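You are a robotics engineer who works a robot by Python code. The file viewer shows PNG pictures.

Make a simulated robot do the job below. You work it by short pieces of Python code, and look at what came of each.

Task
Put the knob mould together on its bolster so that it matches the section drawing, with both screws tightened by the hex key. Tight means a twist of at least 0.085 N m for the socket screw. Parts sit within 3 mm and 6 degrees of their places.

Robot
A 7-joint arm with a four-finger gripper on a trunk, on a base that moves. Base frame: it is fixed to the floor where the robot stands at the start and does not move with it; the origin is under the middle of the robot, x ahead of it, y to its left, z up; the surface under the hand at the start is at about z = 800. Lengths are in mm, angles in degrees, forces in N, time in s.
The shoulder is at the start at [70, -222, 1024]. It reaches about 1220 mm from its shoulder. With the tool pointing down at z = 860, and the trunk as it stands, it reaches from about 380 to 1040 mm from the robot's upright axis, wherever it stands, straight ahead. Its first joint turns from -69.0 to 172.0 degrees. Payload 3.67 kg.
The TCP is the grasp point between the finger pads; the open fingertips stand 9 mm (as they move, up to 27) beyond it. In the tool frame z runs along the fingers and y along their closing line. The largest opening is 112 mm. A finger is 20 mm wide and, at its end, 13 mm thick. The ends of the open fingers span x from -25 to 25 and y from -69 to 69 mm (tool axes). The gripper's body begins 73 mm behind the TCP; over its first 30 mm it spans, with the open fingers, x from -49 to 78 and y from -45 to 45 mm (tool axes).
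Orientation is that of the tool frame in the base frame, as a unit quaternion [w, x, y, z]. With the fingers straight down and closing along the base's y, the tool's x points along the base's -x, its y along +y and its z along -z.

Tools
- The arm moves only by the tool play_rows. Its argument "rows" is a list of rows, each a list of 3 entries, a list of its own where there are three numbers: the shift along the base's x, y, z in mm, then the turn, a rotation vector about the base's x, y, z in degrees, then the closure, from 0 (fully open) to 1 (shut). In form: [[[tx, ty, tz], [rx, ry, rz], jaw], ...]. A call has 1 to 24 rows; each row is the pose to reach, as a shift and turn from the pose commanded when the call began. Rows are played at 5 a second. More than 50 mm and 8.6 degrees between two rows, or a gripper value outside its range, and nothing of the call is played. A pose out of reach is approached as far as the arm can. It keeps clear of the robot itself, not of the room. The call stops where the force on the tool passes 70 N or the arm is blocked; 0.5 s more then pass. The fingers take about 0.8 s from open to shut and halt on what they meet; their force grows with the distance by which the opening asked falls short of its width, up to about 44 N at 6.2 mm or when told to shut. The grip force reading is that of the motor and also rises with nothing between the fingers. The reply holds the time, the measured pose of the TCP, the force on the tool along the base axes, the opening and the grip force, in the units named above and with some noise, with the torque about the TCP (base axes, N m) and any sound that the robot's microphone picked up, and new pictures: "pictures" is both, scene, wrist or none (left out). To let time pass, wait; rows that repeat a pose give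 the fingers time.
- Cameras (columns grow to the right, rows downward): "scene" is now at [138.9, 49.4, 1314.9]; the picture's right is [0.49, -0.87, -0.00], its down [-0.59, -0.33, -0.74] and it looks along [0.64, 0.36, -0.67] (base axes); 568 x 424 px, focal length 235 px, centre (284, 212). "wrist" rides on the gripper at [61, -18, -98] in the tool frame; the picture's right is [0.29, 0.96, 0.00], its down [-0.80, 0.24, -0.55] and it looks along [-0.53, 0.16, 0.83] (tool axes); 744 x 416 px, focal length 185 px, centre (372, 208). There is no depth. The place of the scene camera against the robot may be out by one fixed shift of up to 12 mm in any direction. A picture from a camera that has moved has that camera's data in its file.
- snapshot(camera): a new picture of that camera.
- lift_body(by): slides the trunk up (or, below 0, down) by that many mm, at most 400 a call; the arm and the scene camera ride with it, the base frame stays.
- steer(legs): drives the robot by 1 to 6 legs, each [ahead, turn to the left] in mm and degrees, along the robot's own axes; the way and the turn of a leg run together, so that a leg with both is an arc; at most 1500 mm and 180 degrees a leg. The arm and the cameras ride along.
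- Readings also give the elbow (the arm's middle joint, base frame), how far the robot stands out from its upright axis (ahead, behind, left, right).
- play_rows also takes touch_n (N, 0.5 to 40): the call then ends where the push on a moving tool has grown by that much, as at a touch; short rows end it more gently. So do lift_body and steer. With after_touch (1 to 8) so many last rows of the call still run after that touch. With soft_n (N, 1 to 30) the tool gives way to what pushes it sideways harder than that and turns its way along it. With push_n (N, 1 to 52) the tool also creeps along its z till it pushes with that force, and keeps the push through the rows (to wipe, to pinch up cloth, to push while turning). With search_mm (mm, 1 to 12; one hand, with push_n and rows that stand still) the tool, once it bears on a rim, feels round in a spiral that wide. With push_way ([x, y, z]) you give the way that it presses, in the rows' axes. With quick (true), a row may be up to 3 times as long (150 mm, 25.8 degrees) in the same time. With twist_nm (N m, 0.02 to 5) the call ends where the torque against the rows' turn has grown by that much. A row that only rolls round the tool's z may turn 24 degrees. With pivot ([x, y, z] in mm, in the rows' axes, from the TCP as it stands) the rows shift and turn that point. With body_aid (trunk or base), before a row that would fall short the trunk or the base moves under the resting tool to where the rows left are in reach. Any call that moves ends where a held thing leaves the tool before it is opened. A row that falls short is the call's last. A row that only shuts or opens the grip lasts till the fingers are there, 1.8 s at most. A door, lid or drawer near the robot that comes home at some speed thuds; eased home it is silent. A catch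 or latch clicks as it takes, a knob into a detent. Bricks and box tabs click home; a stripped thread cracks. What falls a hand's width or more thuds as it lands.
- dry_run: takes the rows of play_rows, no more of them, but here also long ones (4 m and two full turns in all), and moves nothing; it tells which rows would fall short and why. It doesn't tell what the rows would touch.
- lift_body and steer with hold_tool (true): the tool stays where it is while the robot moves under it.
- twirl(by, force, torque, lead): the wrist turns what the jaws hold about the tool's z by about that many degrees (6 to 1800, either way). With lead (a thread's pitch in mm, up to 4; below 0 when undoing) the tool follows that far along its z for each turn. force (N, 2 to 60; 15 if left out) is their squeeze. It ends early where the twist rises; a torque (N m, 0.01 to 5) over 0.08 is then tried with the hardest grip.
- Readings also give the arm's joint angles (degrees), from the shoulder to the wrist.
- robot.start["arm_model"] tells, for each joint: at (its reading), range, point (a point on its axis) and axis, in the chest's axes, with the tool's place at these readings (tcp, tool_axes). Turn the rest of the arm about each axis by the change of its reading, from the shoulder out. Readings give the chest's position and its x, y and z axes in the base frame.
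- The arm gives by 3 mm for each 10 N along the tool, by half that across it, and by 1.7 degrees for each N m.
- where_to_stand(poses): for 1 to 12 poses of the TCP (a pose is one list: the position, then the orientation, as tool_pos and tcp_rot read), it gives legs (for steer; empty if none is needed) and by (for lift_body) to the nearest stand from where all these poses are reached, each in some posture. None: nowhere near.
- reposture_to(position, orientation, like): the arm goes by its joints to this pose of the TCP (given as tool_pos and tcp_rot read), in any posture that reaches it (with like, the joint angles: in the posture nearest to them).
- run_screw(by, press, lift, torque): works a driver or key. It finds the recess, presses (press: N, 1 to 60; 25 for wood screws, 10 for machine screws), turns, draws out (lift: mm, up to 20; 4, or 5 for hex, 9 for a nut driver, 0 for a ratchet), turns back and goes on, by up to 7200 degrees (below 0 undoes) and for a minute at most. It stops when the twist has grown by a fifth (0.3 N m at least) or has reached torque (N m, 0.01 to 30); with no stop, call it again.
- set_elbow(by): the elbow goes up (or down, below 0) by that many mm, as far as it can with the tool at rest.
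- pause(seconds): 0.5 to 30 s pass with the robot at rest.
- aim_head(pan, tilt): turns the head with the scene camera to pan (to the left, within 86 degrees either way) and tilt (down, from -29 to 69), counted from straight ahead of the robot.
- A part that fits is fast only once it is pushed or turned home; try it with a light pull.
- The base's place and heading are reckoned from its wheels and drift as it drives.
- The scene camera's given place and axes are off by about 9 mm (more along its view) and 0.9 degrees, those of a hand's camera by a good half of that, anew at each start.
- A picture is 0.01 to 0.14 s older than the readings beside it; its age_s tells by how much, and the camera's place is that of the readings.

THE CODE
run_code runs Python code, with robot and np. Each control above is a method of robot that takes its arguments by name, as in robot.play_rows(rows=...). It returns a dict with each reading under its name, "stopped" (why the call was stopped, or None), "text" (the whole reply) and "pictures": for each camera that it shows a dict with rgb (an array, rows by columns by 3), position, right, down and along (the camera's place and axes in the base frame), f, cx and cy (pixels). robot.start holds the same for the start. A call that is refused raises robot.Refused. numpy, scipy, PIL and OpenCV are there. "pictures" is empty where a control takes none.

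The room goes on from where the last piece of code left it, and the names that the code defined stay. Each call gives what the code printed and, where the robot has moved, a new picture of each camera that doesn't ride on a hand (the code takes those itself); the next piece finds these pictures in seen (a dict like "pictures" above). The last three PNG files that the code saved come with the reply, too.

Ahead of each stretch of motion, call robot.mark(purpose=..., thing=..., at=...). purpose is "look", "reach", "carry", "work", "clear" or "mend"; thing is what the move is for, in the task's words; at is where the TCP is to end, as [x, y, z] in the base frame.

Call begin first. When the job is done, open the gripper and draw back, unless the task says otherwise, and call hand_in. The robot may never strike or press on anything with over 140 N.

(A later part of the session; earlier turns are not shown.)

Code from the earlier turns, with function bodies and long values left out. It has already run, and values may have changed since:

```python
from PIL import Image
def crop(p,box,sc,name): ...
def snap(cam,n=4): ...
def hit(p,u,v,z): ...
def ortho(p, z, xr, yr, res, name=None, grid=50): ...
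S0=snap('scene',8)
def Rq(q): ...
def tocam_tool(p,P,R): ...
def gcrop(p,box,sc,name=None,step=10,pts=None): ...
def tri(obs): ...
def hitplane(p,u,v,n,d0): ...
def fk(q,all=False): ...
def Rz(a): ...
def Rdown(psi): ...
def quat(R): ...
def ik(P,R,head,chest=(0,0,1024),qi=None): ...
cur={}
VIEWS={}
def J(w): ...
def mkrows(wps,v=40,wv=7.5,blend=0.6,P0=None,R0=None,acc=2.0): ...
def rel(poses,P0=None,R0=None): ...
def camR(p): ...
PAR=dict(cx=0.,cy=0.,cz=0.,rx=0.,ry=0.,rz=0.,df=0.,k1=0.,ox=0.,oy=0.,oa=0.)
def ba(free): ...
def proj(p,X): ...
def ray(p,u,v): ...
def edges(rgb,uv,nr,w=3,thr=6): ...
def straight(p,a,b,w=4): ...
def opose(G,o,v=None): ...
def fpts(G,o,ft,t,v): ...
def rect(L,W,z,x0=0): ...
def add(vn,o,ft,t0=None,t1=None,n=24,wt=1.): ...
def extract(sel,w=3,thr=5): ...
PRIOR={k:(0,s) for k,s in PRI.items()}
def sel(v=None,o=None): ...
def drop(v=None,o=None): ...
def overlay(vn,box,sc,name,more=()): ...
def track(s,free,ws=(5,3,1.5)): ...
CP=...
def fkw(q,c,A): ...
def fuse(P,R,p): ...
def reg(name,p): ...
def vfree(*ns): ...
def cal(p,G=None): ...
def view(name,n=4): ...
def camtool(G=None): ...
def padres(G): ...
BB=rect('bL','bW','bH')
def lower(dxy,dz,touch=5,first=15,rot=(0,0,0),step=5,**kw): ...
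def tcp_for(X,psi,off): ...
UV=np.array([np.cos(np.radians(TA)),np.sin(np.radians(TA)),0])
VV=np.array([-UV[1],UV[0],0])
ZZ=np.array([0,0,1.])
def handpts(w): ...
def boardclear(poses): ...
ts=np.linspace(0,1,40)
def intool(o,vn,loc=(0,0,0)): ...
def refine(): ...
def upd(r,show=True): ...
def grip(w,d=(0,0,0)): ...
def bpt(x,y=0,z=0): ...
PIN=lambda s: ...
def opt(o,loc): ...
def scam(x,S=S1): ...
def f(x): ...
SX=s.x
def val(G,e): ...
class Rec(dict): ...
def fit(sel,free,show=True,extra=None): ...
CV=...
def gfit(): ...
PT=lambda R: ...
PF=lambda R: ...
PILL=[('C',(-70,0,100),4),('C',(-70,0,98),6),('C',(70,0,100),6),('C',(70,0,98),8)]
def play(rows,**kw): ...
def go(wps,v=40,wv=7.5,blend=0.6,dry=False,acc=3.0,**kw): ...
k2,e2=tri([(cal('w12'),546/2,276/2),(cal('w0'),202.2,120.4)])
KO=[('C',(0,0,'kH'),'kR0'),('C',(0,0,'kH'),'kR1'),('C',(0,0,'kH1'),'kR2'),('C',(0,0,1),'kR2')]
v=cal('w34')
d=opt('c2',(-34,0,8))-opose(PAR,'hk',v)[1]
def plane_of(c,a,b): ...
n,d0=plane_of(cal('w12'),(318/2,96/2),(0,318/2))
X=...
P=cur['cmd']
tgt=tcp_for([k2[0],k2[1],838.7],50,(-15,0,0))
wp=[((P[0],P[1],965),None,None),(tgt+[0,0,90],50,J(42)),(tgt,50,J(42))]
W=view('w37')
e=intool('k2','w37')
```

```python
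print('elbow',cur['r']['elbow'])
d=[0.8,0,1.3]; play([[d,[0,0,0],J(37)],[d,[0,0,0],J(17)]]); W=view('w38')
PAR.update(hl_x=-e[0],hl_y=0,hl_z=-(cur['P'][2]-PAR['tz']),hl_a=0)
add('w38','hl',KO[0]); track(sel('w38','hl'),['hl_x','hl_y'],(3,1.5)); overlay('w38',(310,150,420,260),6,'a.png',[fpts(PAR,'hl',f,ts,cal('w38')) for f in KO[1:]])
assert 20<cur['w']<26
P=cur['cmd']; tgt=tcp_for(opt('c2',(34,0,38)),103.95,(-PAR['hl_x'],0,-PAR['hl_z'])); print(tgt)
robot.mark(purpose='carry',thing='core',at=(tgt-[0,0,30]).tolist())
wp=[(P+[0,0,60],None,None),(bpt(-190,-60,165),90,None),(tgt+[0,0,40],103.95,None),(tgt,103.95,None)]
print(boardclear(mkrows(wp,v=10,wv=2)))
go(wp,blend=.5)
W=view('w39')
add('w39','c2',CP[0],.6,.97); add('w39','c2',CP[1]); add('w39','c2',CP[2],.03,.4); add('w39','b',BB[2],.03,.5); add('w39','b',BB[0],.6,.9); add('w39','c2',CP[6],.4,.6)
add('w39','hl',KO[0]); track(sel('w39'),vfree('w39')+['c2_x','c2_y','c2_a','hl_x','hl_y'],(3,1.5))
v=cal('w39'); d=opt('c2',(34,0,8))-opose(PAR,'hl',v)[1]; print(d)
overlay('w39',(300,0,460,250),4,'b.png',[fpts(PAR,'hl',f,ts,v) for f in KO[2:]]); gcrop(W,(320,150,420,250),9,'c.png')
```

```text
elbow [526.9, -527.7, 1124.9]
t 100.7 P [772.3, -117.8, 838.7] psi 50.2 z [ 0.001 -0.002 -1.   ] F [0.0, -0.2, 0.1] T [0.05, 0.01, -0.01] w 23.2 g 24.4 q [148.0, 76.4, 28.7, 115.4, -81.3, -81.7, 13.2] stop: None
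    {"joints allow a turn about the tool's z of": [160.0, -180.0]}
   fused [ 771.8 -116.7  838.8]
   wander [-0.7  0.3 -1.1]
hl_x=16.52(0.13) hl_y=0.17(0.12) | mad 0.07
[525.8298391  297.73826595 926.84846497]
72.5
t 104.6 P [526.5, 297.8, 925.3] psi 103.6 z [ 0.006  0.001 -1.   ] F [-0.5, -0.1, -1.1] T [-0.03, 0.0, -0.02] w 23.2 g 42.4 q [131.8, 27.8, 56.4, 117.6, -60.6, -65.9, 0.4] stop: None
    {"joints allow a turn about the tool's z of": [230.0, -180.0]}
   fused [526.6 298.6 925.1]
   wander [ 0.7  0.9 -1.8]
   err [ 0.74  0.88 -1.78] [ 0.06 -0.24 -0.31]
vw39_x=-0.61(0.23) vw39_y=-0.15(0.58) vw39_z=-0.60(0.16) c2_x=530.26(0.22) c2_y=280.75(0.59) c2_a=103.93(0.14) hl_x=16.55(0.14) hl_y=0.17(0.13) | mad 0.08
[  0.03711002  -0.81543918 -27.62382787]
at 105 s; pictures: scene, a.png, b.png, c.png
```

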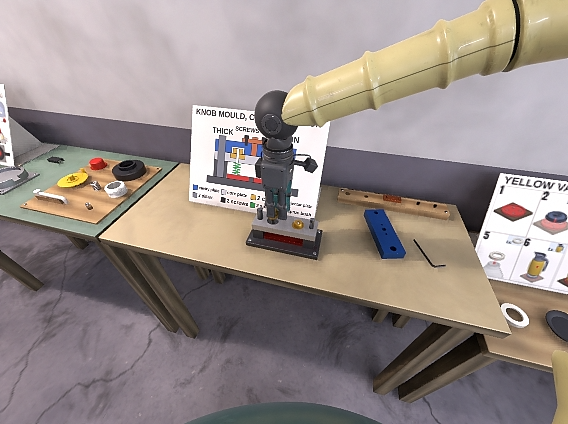

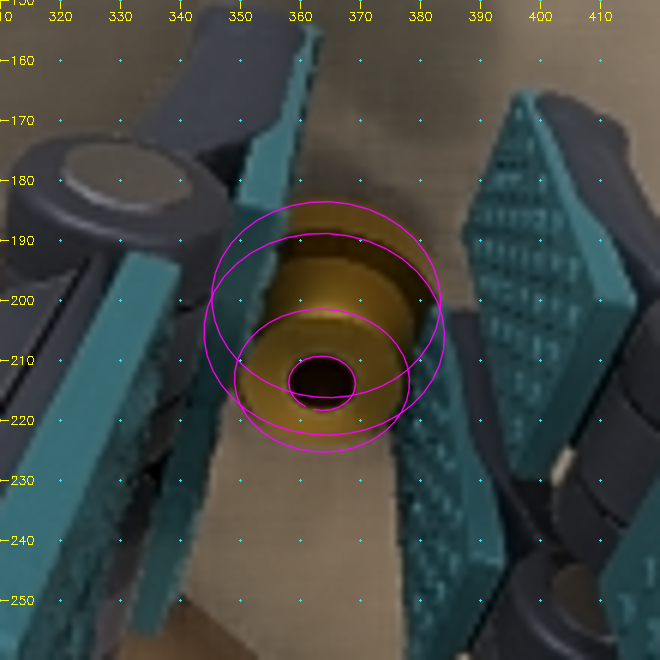

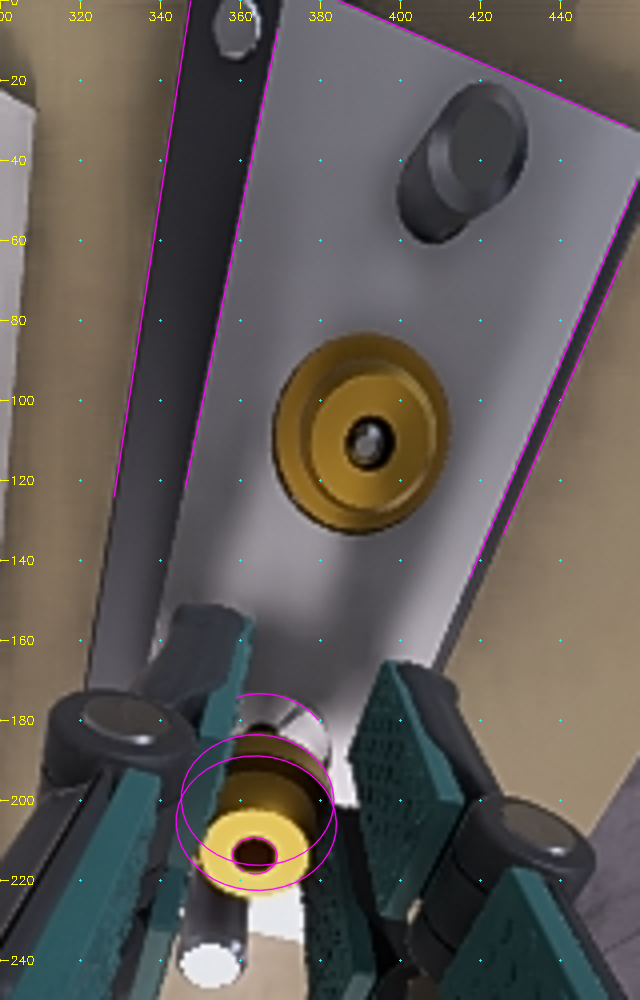

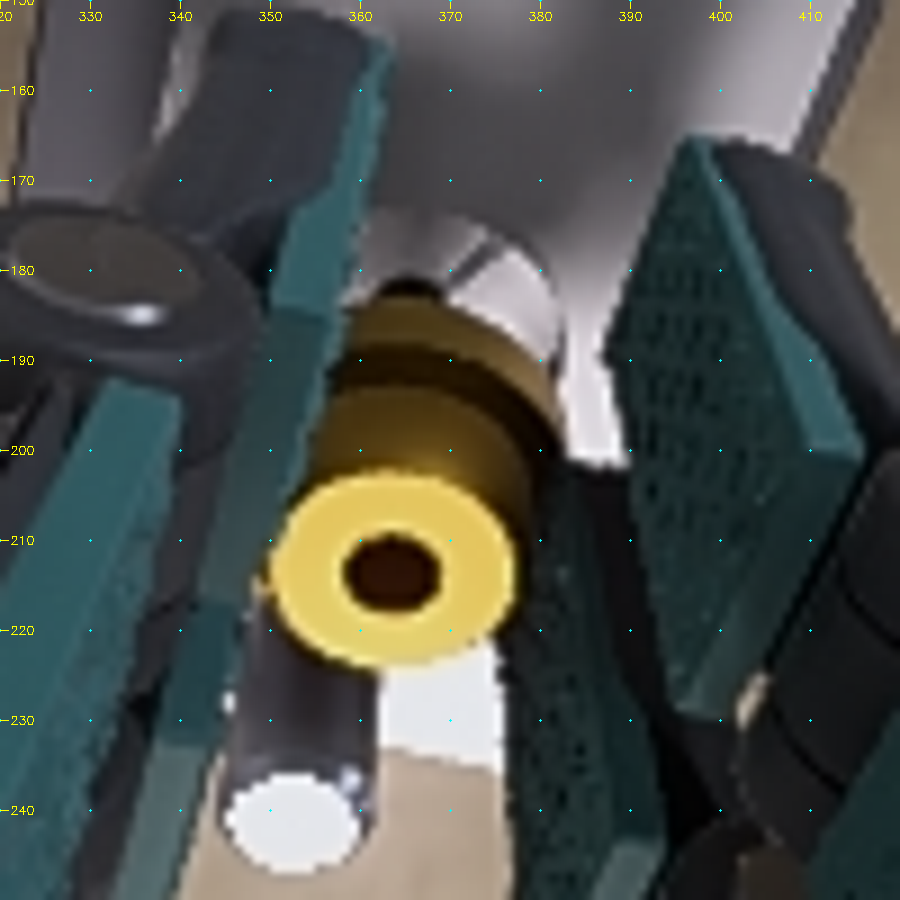

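```python
r=lower(d[:2]+0.5*cur['wander'][:2],d[2]-3.5,7,first=4,step=3.5)
W=view('w40'); gcrop(W,(310,100,440,260),6,'a.png'); print('bottom',cur['P'][2]+PAR['hl_z'])
tgt=np.array([PAR['cv_x'],PAR['cv_y'],832.]); P=cur['cmd']
for a in (PAR['cv_a']+360,PAR['cv_a']+180):
    wp=[((P[0],P[1],965),None,None),(tgt+[0,0,100],a,J(80)),(tgt,a,J(78))]; go(wp,dry=True)
    print(ik(tgt,Rdown(a),31.7,qi=np.array([147,60,30,125,-70,-70,np.clip(70-a,-170,170)])))
```

```text
t 106.7 P [525.0, 296.2, 896.2] psi 103.6 z [ 0.006  0.001 -1.   ] F [-0.6, 0.1, 0.6] T [0.01, 0.1, 0.01] w 23.2 g 42.5 q [130.6, 27.1, 54.6, 118.4, -62.5, -63.3, 1.3] stop: None
    {"joints allow a turn about the tool's z of": [230.0, -180.0]}
   fused [526.4 297.  897. ]
   wander [ 0.1 -0.4  1.4]
bottom 858.3317408713267
22 every row is in reach
(array([ 141.,   54.,   30.,  123.,  -73.,  -64., -129.]), np.float64(0.0))
18 every row is in reach
(array([141.,  54.,  30., 123., -73., -64.,  51.]), np.float64(0.0))
at 107 s; pictures: scene, a.png
```

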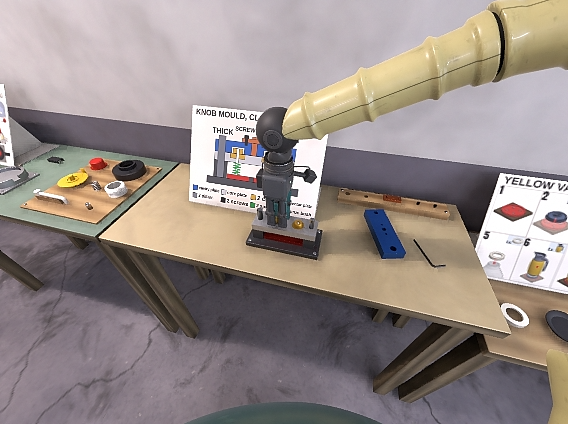

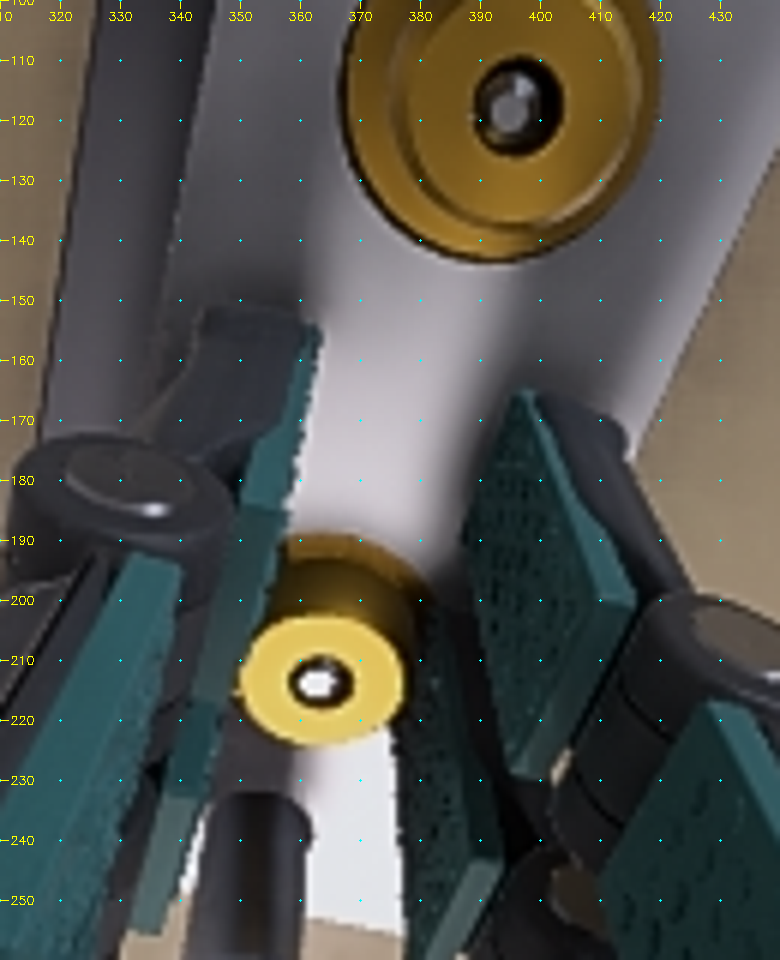

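```python
robot.mark(purpose='clear',thing='core',at=[P[0],P[1],960])
grip(36); W=view('w41'); P=cur['cmd']; a=PAR['cv_a']+360
wp=[((P[0],P[1],968),None,None),(tgt+[0,0,100],a,J(80)),(tgt,a,J(78))]
print(boardclear(mkrows(wp,v=10,wv=2)))
robot.mark(purpose='reach',thing='cavity plate',at=tgt.tolist())
go(wp,blend=.5)
W=view('w42')
for i in (0,2,3,4,5,6,7,8): add('w42','cv',CV[i])
track(sel('w42','cv'),vfree('w42'),(4,2,1.5)); e=intool('cv','w42'); print(e,intool('cv','w42',(70,0,0)))
overlay('w42',(240,0,520,300),4,'a.png'); gcrop(VIEWS['w41'],(310,100,440,260),5,'b.png'); print('elbow',cur['r']['elbow'])
```

```text
t 107.2 P [527.4, 296.7, 895.2] psi 103.6 z [ 0.006  0.001 -1.   ] F [-0.1, -0.5, -0.2] T [-0.02, -0.01, -0.02] w 36.3 g 0.0 q [130.5, 27.1, 54.6, 118.5, -62.6, -63.2, 1.3] stop: None
    {'mean force': [-0.14, -0.11, 0.05], "joints allow a turn about the tool's z of": [230.0, -180.0]}
   fused [527.  296.7 895.2]
   wander [ 0.7 -0.7 -0.5]
49.1
t 112.1 P [682.4, 40.0, 832.6] psi -149.5 z [ 0.003  0.003 -1.   ] F [0.5, -0.9, -1.0] T [-0.01, -0.02, 0.01] w 77.6 g 0.1 q [121.9, 65.3, 56.1, 123.1, -81.6, -79.3, -125.7] stop: None
    {"joints allow a turn about the tool's z of": [300.0, -40.0]}
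   fused [682.2  40.2 832.4]
   wander [ 0.5 -0.9  0.4]
   err [ 0.46 -0.85  0.44] [ 0.14 -0.14  0.22]
vw42_x=0.43(0.06) vw42_y=0.91(0.05) vw42_z=-0.29(0.10) | mad 0.11
[-0.85 -0.37 31.99] [-70.85  -0.67  31.86]
elbow [603.4, -428.3, 1133.7]
at 112 s; pictures: scene, a.png, b.png
```

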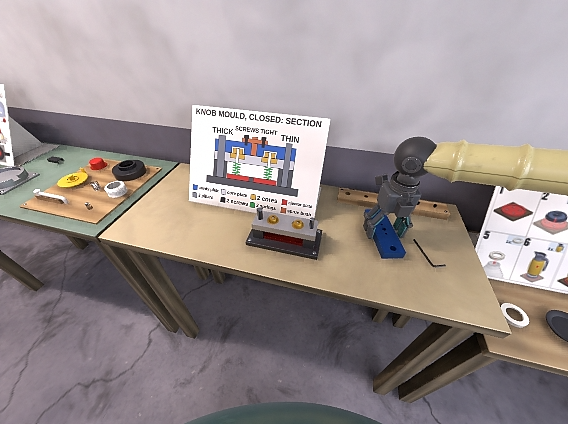

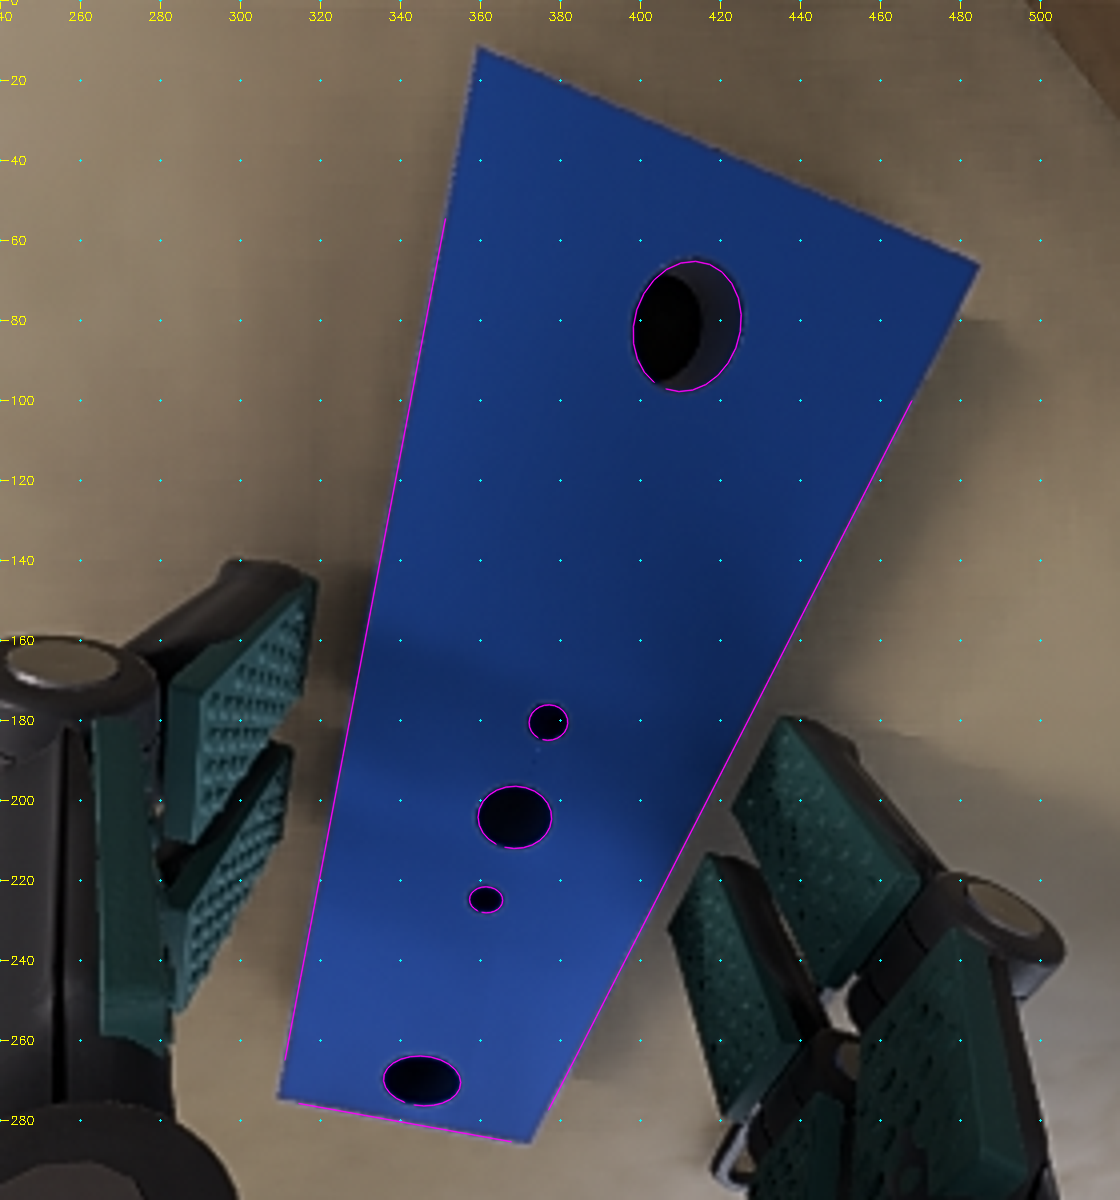

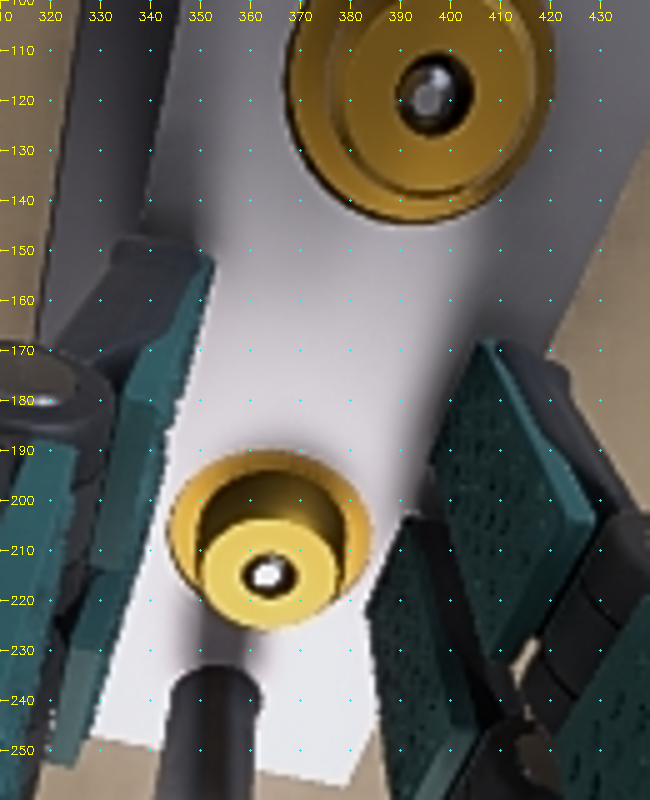

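```python
grip(45); assert 55<cur['w']<60
P=cur['cmd']; tgt=tcp_for(opt('c2',(0,0,59)),PAR['b_a'],(-0.85,0,32))
robot.mark(purpose='carry',thing='cavity plate',at=(tgt-[0,0,41]).tolist())
wp=[(P+[0,0,70],None,None),(bpt(-170,-20,172),150,None),(tgt+[0,0,32],PAR['b_a'],None),(tgt,PAR['b_a'],None)]
print(boardclear(mkrows(wp,v=10,wv=2)))
go(wp,blend=0.6)
W=view('w43')
PAR.update(hv_x=0.8,hv_y=0,hv_z=-32,hv_a=0,hv_p=0,hv_q=0); PRIOR.update(hv_p=(0,.3),hv_q=(0,.3))
for i in range(9): add('w43','hv',CV[i])
track(sel('w43','hv'),['hv_x','hv_y','hv_z','hv_a','hv_p','hv_q'],(3,2,1.5))
add('w43','b',BB[0],.75,.95); add('w43','b',PILL[0],.35,.85); add('w43','b',PILL[1],.45,.7)
track(sel('w43','b'),vfree('w43'),(2,1.5))
v=cal('w43'); d=opt('c2',(0,0,18))-opose(PAR,'hv',v)[1]; print(d)
overlay('w43',(320,0,460,140),7,'b.png',[fpts(PAR,'b',f,ts,v) for f in BB]); gcrop(W,(380,50,440,110),10,'c.png')
```

```text
t 112.6 P [682.1, 40.5, 832.3] psi -149.4 z [ 0.004  0.001 -1.   ] F [-1.4, 1.0, 0.9] T [-0.05, -0.04, 0.02] w 58.1 g 43.6 q [121.9, 65.1, 56.1, 123.1, -81.7, -79.4, -125.5] stop: None
    {'mean force': [-0.32, 0.11, 0.3], "joints allow a turn about the tool's z of": [300.0, -40.0]}
   fused [682.3  40.9 832.1]
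   wander [ 0.5 -0.1  0. ]
87.0
t 117.1 P [530.8, 277.6, 940.6] psi 103.8 z [-0.002  0.004 -1.   ] F [1.0, -0.6, -5.2] T [0.0, -0.01, 0.03] w 58.1 g 43.6 q [132.6, 30.9, 57.6, 118.7, -60.3, -68.2, -0.8] stop: None
    {"joints allow a turn about the tool's z of": [240.0, -180.0]}
   fused [530.5 278.  940.5]
   wander [-0.  -1.9 -0.7]
   err [-0.01 -1.89 -0.66] [ 0.21  0.17 -0.08]
hv_x=1.06(0.03) hv_y=0.12(0.08) hv_z=-31.57(0.07) hv_a=-0.07(0.05) hv_p=-0.15(0.20) hv_q=0.07(0.07) | mad 0.09
vw43_x=0.96(0.21) vw43_y=0.23(0.12) vw43_z=-0.15(0.59) | mad 0.17
[ -0.70051609   1.36065616 -40.6256141 ]
at 117 s; pictures: scene, b.png, c.png
```

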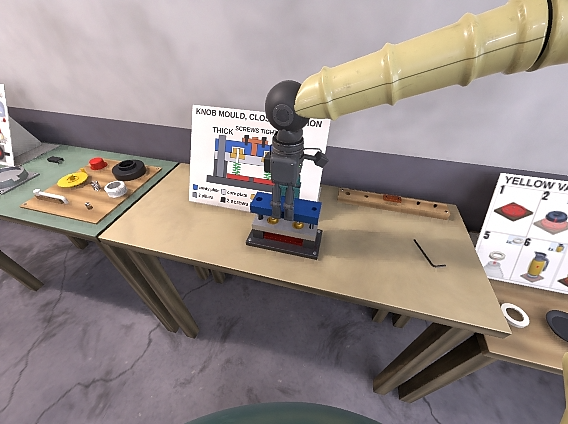

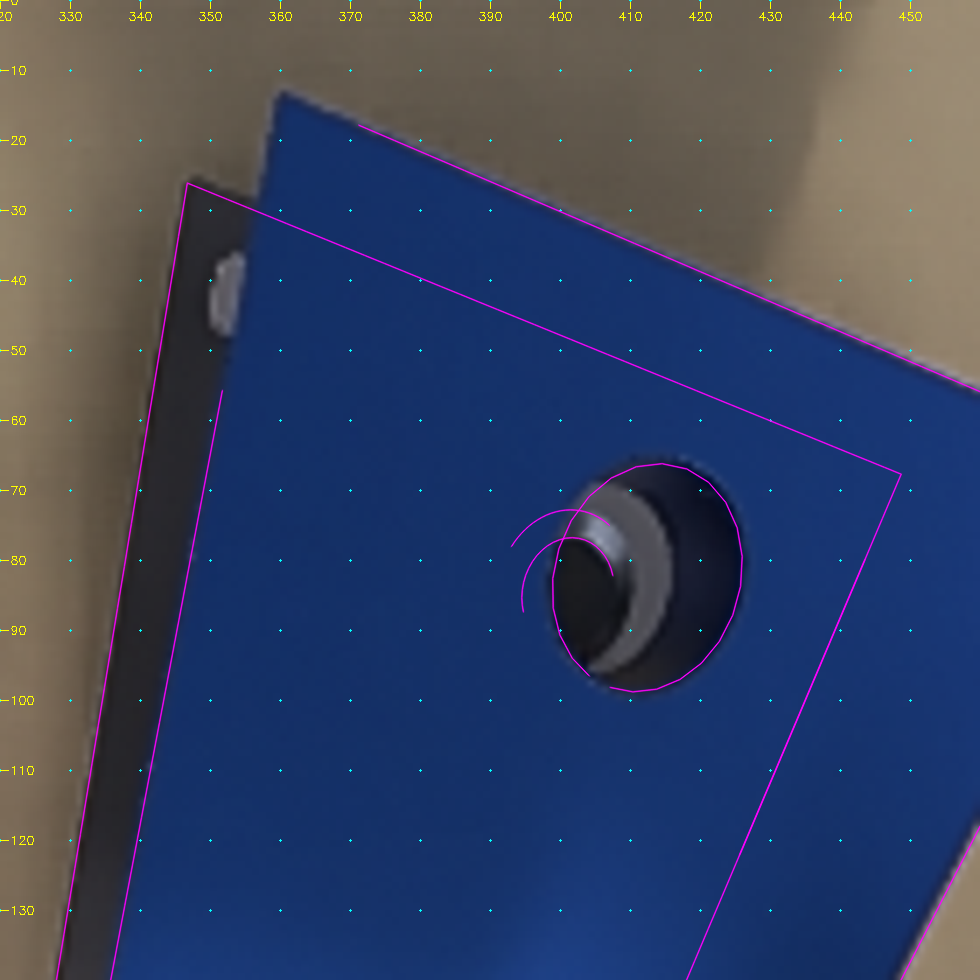

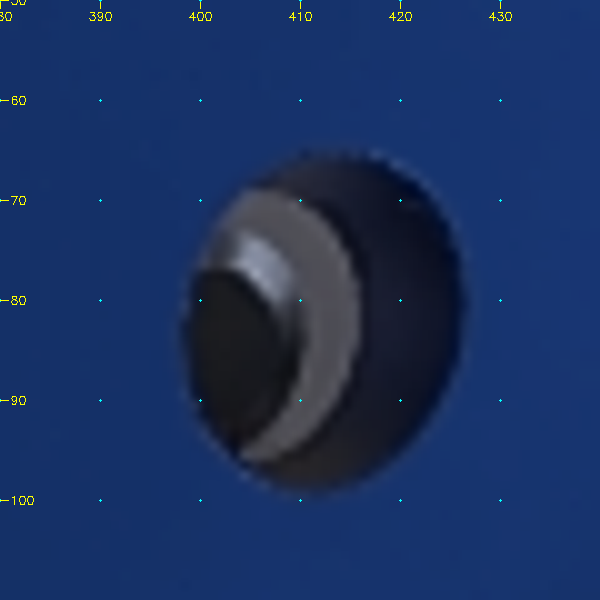

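```python
r=lower((-0.2,0.3),-44,10,first=4,step=4)
W=view('w44'); crop(W,(0,0,744,416),2,'a.png'); print('bottom',cur['P'][2]+PAR['hv_z'])
# bush and screws from earlier pictures
v=cal('w24'); c=hit(v,405.6,69,834)-18*VV
PAR.update(u_x=c[0],u_y=c[1],u_z=34,u_a=103.9,uL=54,uW=20,uRh=3.4,uRb=6,uHb=4,uR0=2)
BU=rect('uL','uW',0)+[('C',('scS',0,0),'uRh'),('C',('-scS',0,0),'uRh'),('C',(0,0,'uHb'),'uRb'),('C',(0,0,'uHb'),'uR0')]
for i in (0,2,3,4,5,6,7): add('w24','u',BU[i])
add('w0','u',BU[4]); add('w0','u',BU[2],.3,.9)
track(sel(o='u'),['u_x','u_y','u_z','u_a','uL','uW','uRh','uRb','uHb','uR0'],(4,3,2,1.5))
overlay('w24',(370,0,470,100),8,'b.png')
print(tri([(cal('w12'),543/2,455/2),(cal('w37'),663/2,600/2)]))
n2,d2=plane_of(cal('w37'),(695/2,62/2),(0,347/2))
for z in (800,900,1000): X=np.linalg.solve([n,n2,ZZ],[d0,d2,z]); print(z,X@UV,X@VV)
X=hitplane(scam(SX,S0),497,173,n2,d2); print(X@UV,X@VV,X[2])
```

```text
t 119.6 P [530.8, 279.0, 900.4] psi 104.0 z [-0.001 -0.002 -1.   ] F [2.8, -1.2, -4.0] T [0.04, -0.04, -0.01] w 58.1 g 43.6 q [130.3, 29.8, 55.6, 119.7, -63.5, -65.1, 1.0] stop: None
    {"joints allow a turn about the tool's z of": [230.0, -180.0]}
   fused [530.6 279.4 900.6]
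   wander [ 0.3 -0.8  3.4]
bottom 868.992613694453
u_x=826.46(0.05) u_y=45.27(0.12) u_z=35.16(0.39) u_a=104.40(0.23) uL=53.83(0.24) uW=23.39(0.14) uRh=3.30(0.09) uRb=6.00(0.06) uHb=5.01(0.46) uR0=1.81(0.05) | mad 0.12
(array([818.12884537, -75.66832191, 864.5446889 ]), [array([ 2.4, -4.5]), array([-3.7,  4.4])])
800 716.2212209185104 -390.9855562554047
900 773.4384087659411 -390.77427654439316
1000 830.6555966133716 -390.56299683338165
760.0217567992044 -365.4314597533471 994.5176739308492
at 120 s; pictures: scene, a.png, b.png
```

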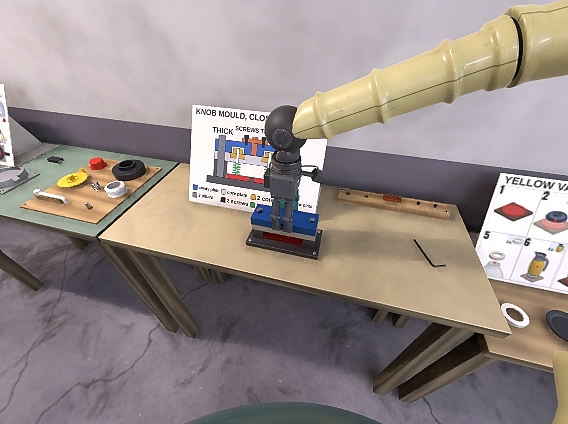

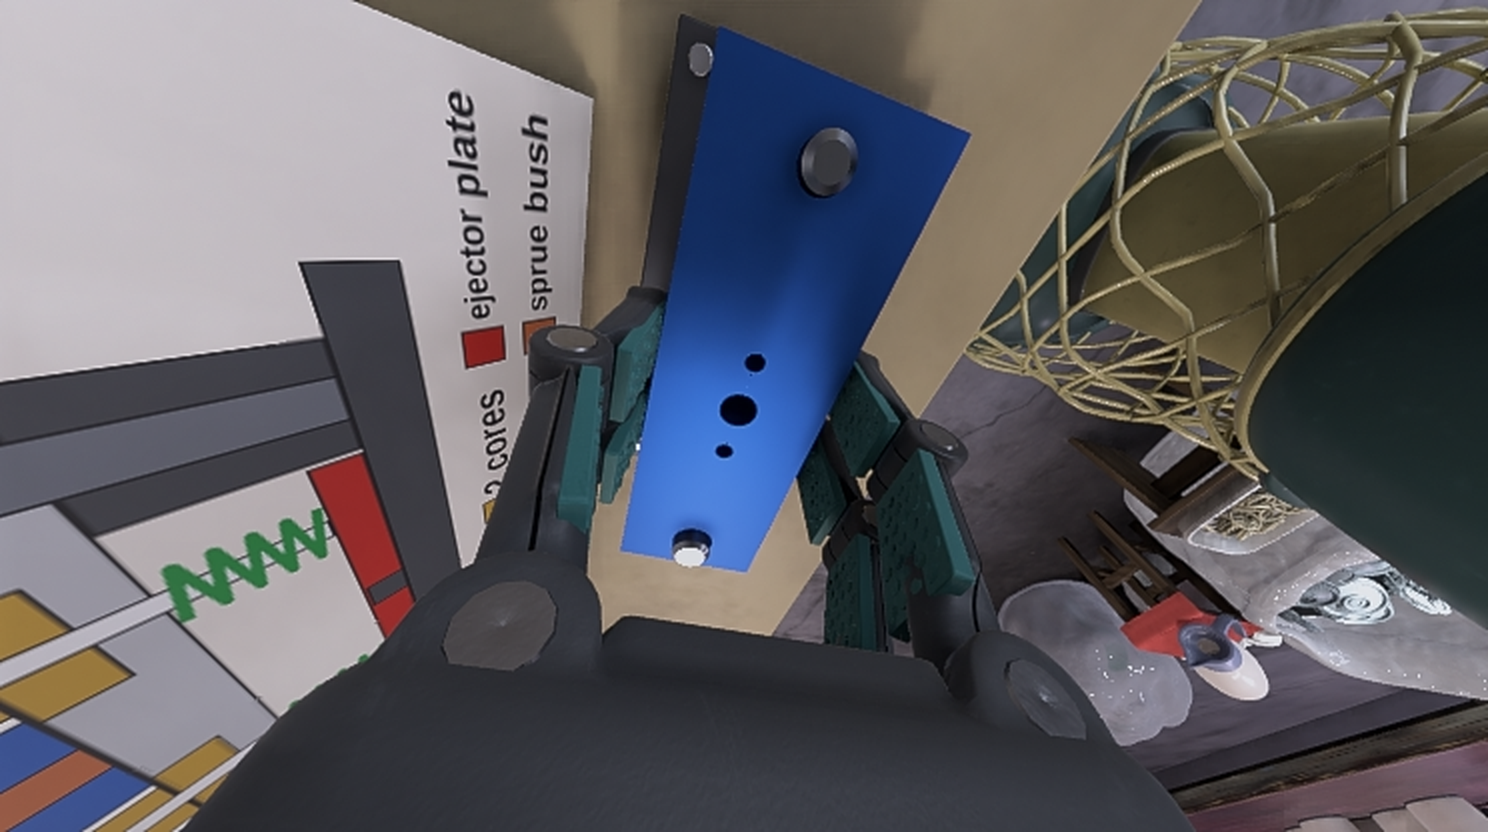

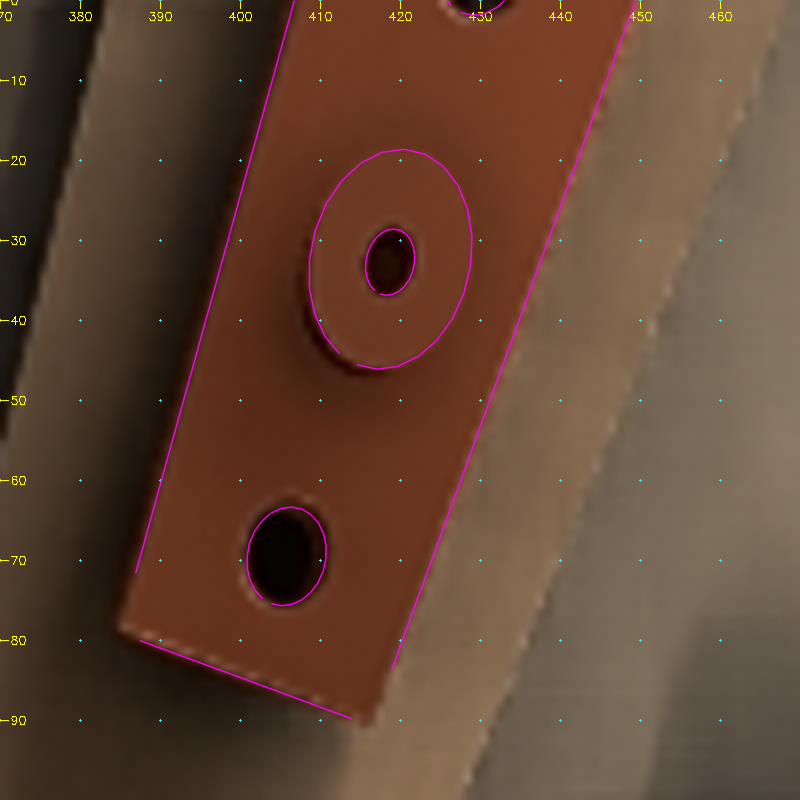

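```python
P=cur['cmd']; robot.mark(purpose='clear',thing='cavity plate',at=[P[0],P[1],960])
grip(72); W=view('w45'); P=cur['cmd']
PAR.update(v2_x=PAR['c2_x'],v2_y=PAR['c2_y'],v2_z=68,v2_a=103.95)
for i in (0,1,2,6,7,8): add('w45','v2',CV[i])
add('w45','b',PILL[0]); add('w45','b',PILL[2]); add('w45','b',BB[0],.75,.95)
track(sel('w45'),vfree('w45')+['v2_x','v2_y','v2_z','v2_a'],(3,2,1.5))
tgt=np.array([PAR['u_x'],PAR['u_y'],857.])
wp=[((P[0],P[1],960),None,None),(640*UV-60*VV+950*ZZ,104,J(50)),(tgt+[0,0,70],104,J(40)),(tgt,104,J(40))]
print(boardclear(mkrows(wp,v=10,wv=2)))
robot.mark(purpose='reach',thing='sprue bush',at=tgt.tolist())
go(wp,blend=.6)
W=view('w46')
for i in (0,2,3,4,5,6,7): add('w46','u',BU[i])
track(sel('w46','u'),vfree('w46'),(4,2))
track(sel(o='u'),['u_x','u_y','u_z','u_a','uL','uW','uRh','uRb','uHb','uR0']+vfree('w46'),(2,1.5)); e=intool('u','w46'); print(e,intool('u','w46',(18,0,0)))
crop(W,(0,0,744,416),2,'a.png'); overlay('w46',(310,30,450,250),5,'b.png'); print('elbow',cur['r']['elbow'])
```

```text
t 120.7 P [529.4, 279.7, 900.0] psi 104.0 z [-0.001 -0.002 -1.   ] F [0.1, 0.1, -0.3] T [-0.01, 0.0, -0.01] w 71.8 g 0.0 q [130.3, 29.8, 55.6, 119.7, -63.4, -65.0, 0.9] stop: None
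    {'mean force': [0.21, -0.27, -1.71], "joints allow a turn about the tool's z of": [230.0, -180.0]}
   fused [529.5 279.7 900.2]
   wander [-0.8 -0.4  2.9]
vw45_x=0.68(0.08) vw45_y=0.23(0.06) vw45_z=-0.58(0.17) v2_x=530.73(0.10) v2_y=280.68(0.07) v2_z=67.97(0.20) | mad 0.08
59.0
t 124.4 P [825.4, 44.0, 855.3] psi 104.0 z [ 0.002  0.003 -1.   ] F [-0.8, -0.8, -0.6] T [-0.04, 0.04, 0.0] w 41.3 g 0.1 q [128.6, 56.5, 44.4, 103.0, -72.5, -74.2, -36.5] stop: None
    {"joints allow a turn about the tool's z of": [290.0, -130.0]}
   fused [826.3  44.2 855.7]
   wander [-0.1 -1.  -1.3]
   err [-0.14 -1.03 -1.35] [ 0.2  -0.14 -0.02]
vw46_x=0.26(0.10) vw46_y=0.22(0.16) vw46_z=-0.15(0.28) | mad 0.19
u_x=826.43(0.05) u_y=45.18(0.08) u_z=35.35(0.33) u_a=103.98(0.15) uL=53.98(0.17) uW=23.38(0.10) uRh=3.51(0.05) uRb=6.03(0.05) uHb=4.35(0.18) uR0=1.78(0.05) vw46_x=0.33(0.11) vw46_y=-0.08(0.23) vw46_z=0.21(0.34) | mad 0.14
[-0.98  0.04 20.36] [-18.98   0.03  20.41]
elbow [615.1, -372.1, 1193.7]
at 124 s; pictures: scene, a.png, b.png
```

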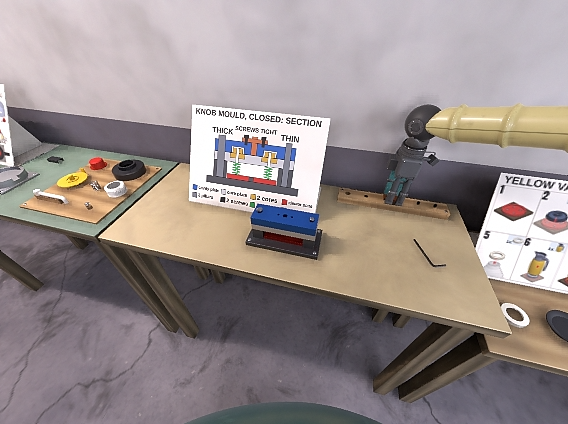

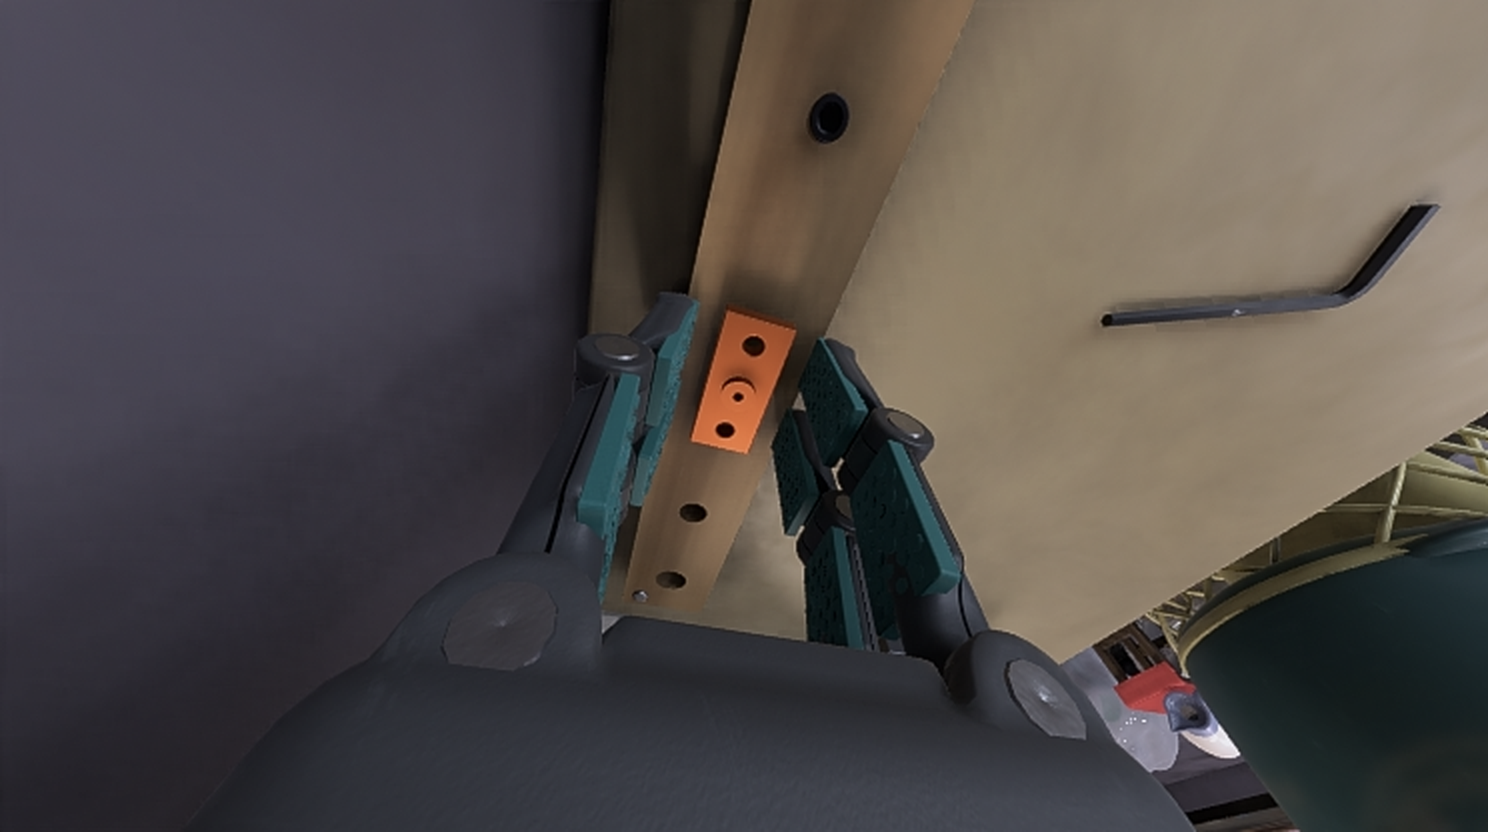

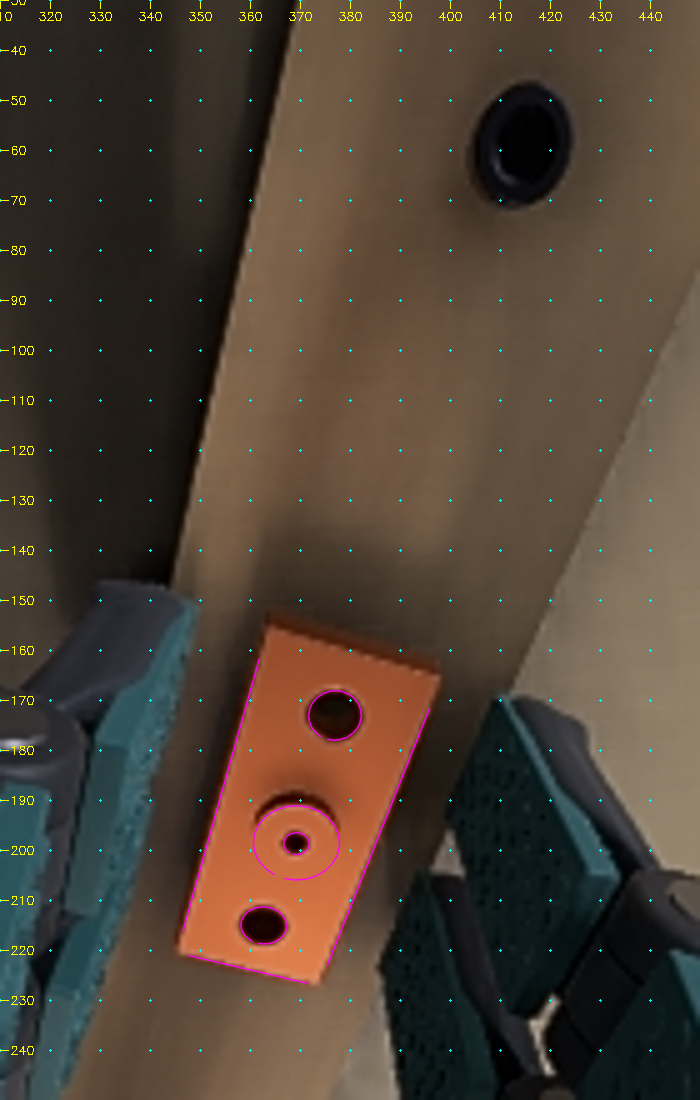

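```python
grip(15,(0,0,-0.6)); assert 20<cur['w']<26
P=cur['cmd']; tgt=tcp_for(opt('v2',(0,0,33)),PAR['b_a'],(-0.8,0,52.4))
robot.mark(purpose='carry',thing='sprue bush',at=(tgt-[0,0,33]).tolist())
wp=[(P+[0,0,70],None,None),(630*UV-50*VV+990*ZZ,104,None),(tgt+[0,0,35],PAR['b_a'],None),(tgt,PAR['b_a'],None)]
print(boardclear(mkrows(wp,v=10,wv=2)))
go(wp,blend=0.6)
W=view('w47')
PAR.update(hu_x=0.8,hu_y=0,hu_z=-20.4,hu_a=0,hu_p=0,hu_q=0); PRIOR.update(hu_p=(0,.3),hu_q=(0,.3))
for i in (2,3,4,5,6,7): add('w47','hu',BU[i])
track(sel('w47','hu'),['hu_x','hu_y','hu_z','hu_a'],(3,2,1.5))
add('w47','v2',CV[0],.65,.97); add('w47','v2',CV[1]); add('w47','v2',CV[2],.03,.35); add('w47','v2',CV[8]); add('w47','b',PILL[0])
track(sel('w47',['v2','b']),vfree('w47')+['v2_a'],(3,1.5))
v=cal('w47'); R_,t_=opose(PAR,'hu',v); d=opt('v2',(0,0,0))-(t_+R_@[0,0,-32]); print(d,np.degrees(np.arctan2(R_[1,0],R_[0,0])))
overlay('w47',(310,30,470,250),5,'b.png')
```

```text
t 125.2 P [825.3, 44.4, 855.1] psi 104.0 z [ 0.002  0.006 -1.   ] F [1.0, 0.2, -0.2] T [-0.05, 0.0, -0.01] w 24.3 g 38.5 q [128.5, 56.5, 44.4, 103.0, -72.5, -74.2, -36.5] stop: None
    {"joints allow a turn about the tool's z of": [290.0, -130.0]}
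   fused [826.2  44.7 855.5]
   wander [-0.2 -0.5 -0.8]
93.9
t 129.0 P [532.5, 279.3, 954.1] psi 103.8 z [-0.004 -0.005 -1.   ] F [0.1, -0.3, -1.6] T [0.01, 0.01, -0.03] w 24.3 g 38.0 q [133.8, 30.4, 57.4, 117.7, -58.4, -69.1, -2.0] stop: None
    {"joints allow a turn about the tool's z of": [240.0, -180.0]}
   fused [531.7 279.9 954.3]
   wander [0.8 0.  0.7]
   err [0.78 0.01 0.75] [-0.28  0.23 -0.09]
hu_x=0.93(0.21) hu_y=0.30(0.07) hu_z=-20.66(0.35) hu_a=-0.13(0.23) | mad 0.16
vw47_x=1.06(0.13) vw47_y=0.54(0.10) vw47_z=-0.43(0.24) | mad 0.09
[ -1.32264038  -0.3613193  -33.05589175] 103.74711169753716
at 129 s; pictures: scene, b.png
```

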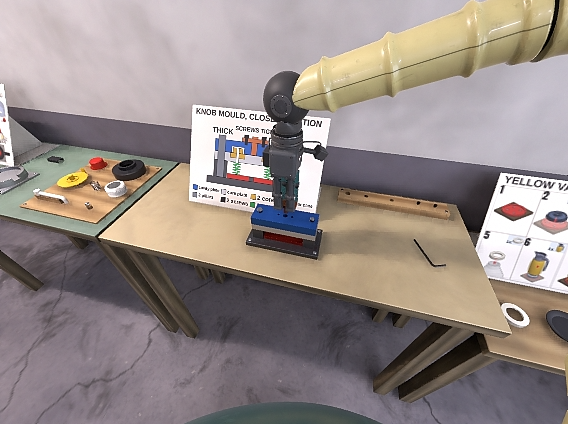

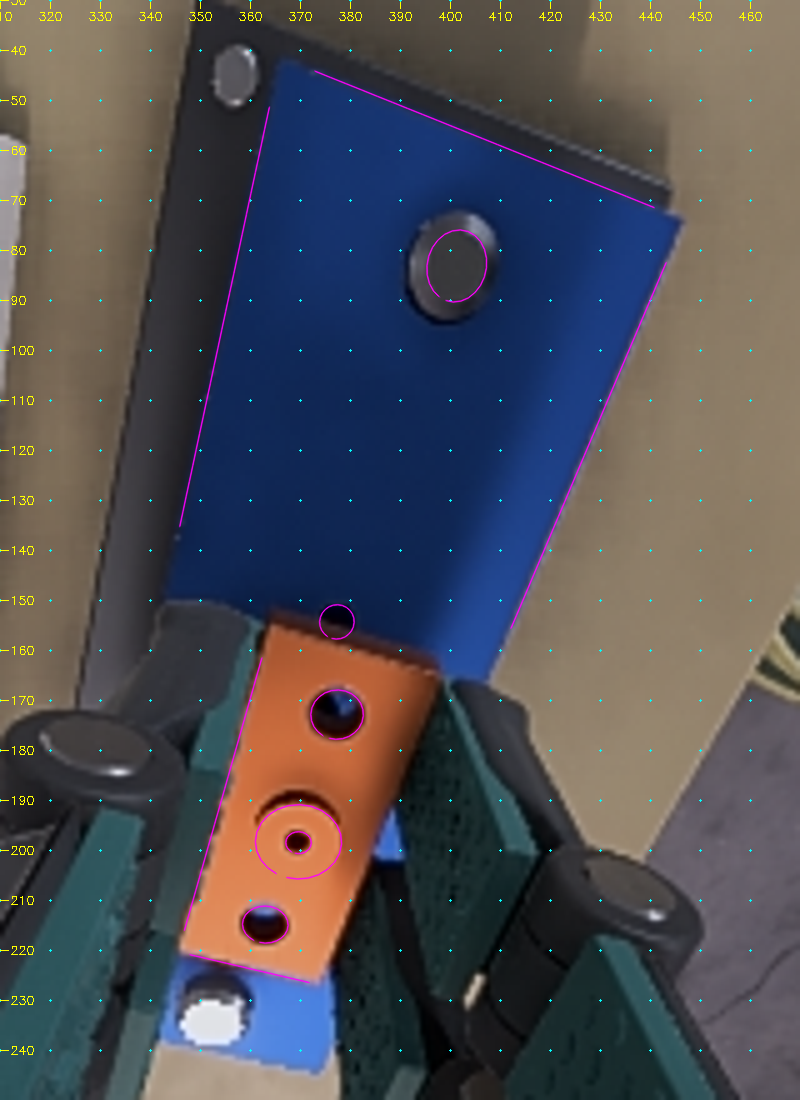

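```python
r=lower((-0.9,-0.4),-35,6,first=4,step=3.5,rot=(0.1,-0.1,0.15))
W=view('w48'); gcrop(W,(320,120,440,250),7,'a.png'); print('flange bottom',cur['P'][2]+PAR['hu_z']-8)
def bright(p,g=0.5): return (255*(p['rgb']/255.)**g).astype(np.uint8)
gcrop(bright(VIEWS['w46']),(395,40,435,80),20,'b.png'); 
Image.fromarray(np.hstack([gcrop(bright(VIEWS['w37']),(317,283,347,313),20),gcrop(bright(VIEWS['w12']),(257,211,287,241),20)])).save('c.png')
```

```text
t 131.4 P [529.8, 278.8, 919.7] psi 103.8 z [ 0.001  0.002 -1.   ] F [0.9, 0.6, 1.9] T [0.09, -0.01, -0.02] w 24.3 g 38.1 q [132.0, 29.9, 55.9, 119.3, -61.6, -66.0, 0.0] stop: None
    {"joints allow a turn about the tool's z of": [240.0, -180.0]}
   fused [530.6 279.  920.1]
   wander [ 0.5 -0.5  1.5]
flange bottom 891.4088848627098
at 131 s; pictures: scene, a.png, b.png, c.png
```

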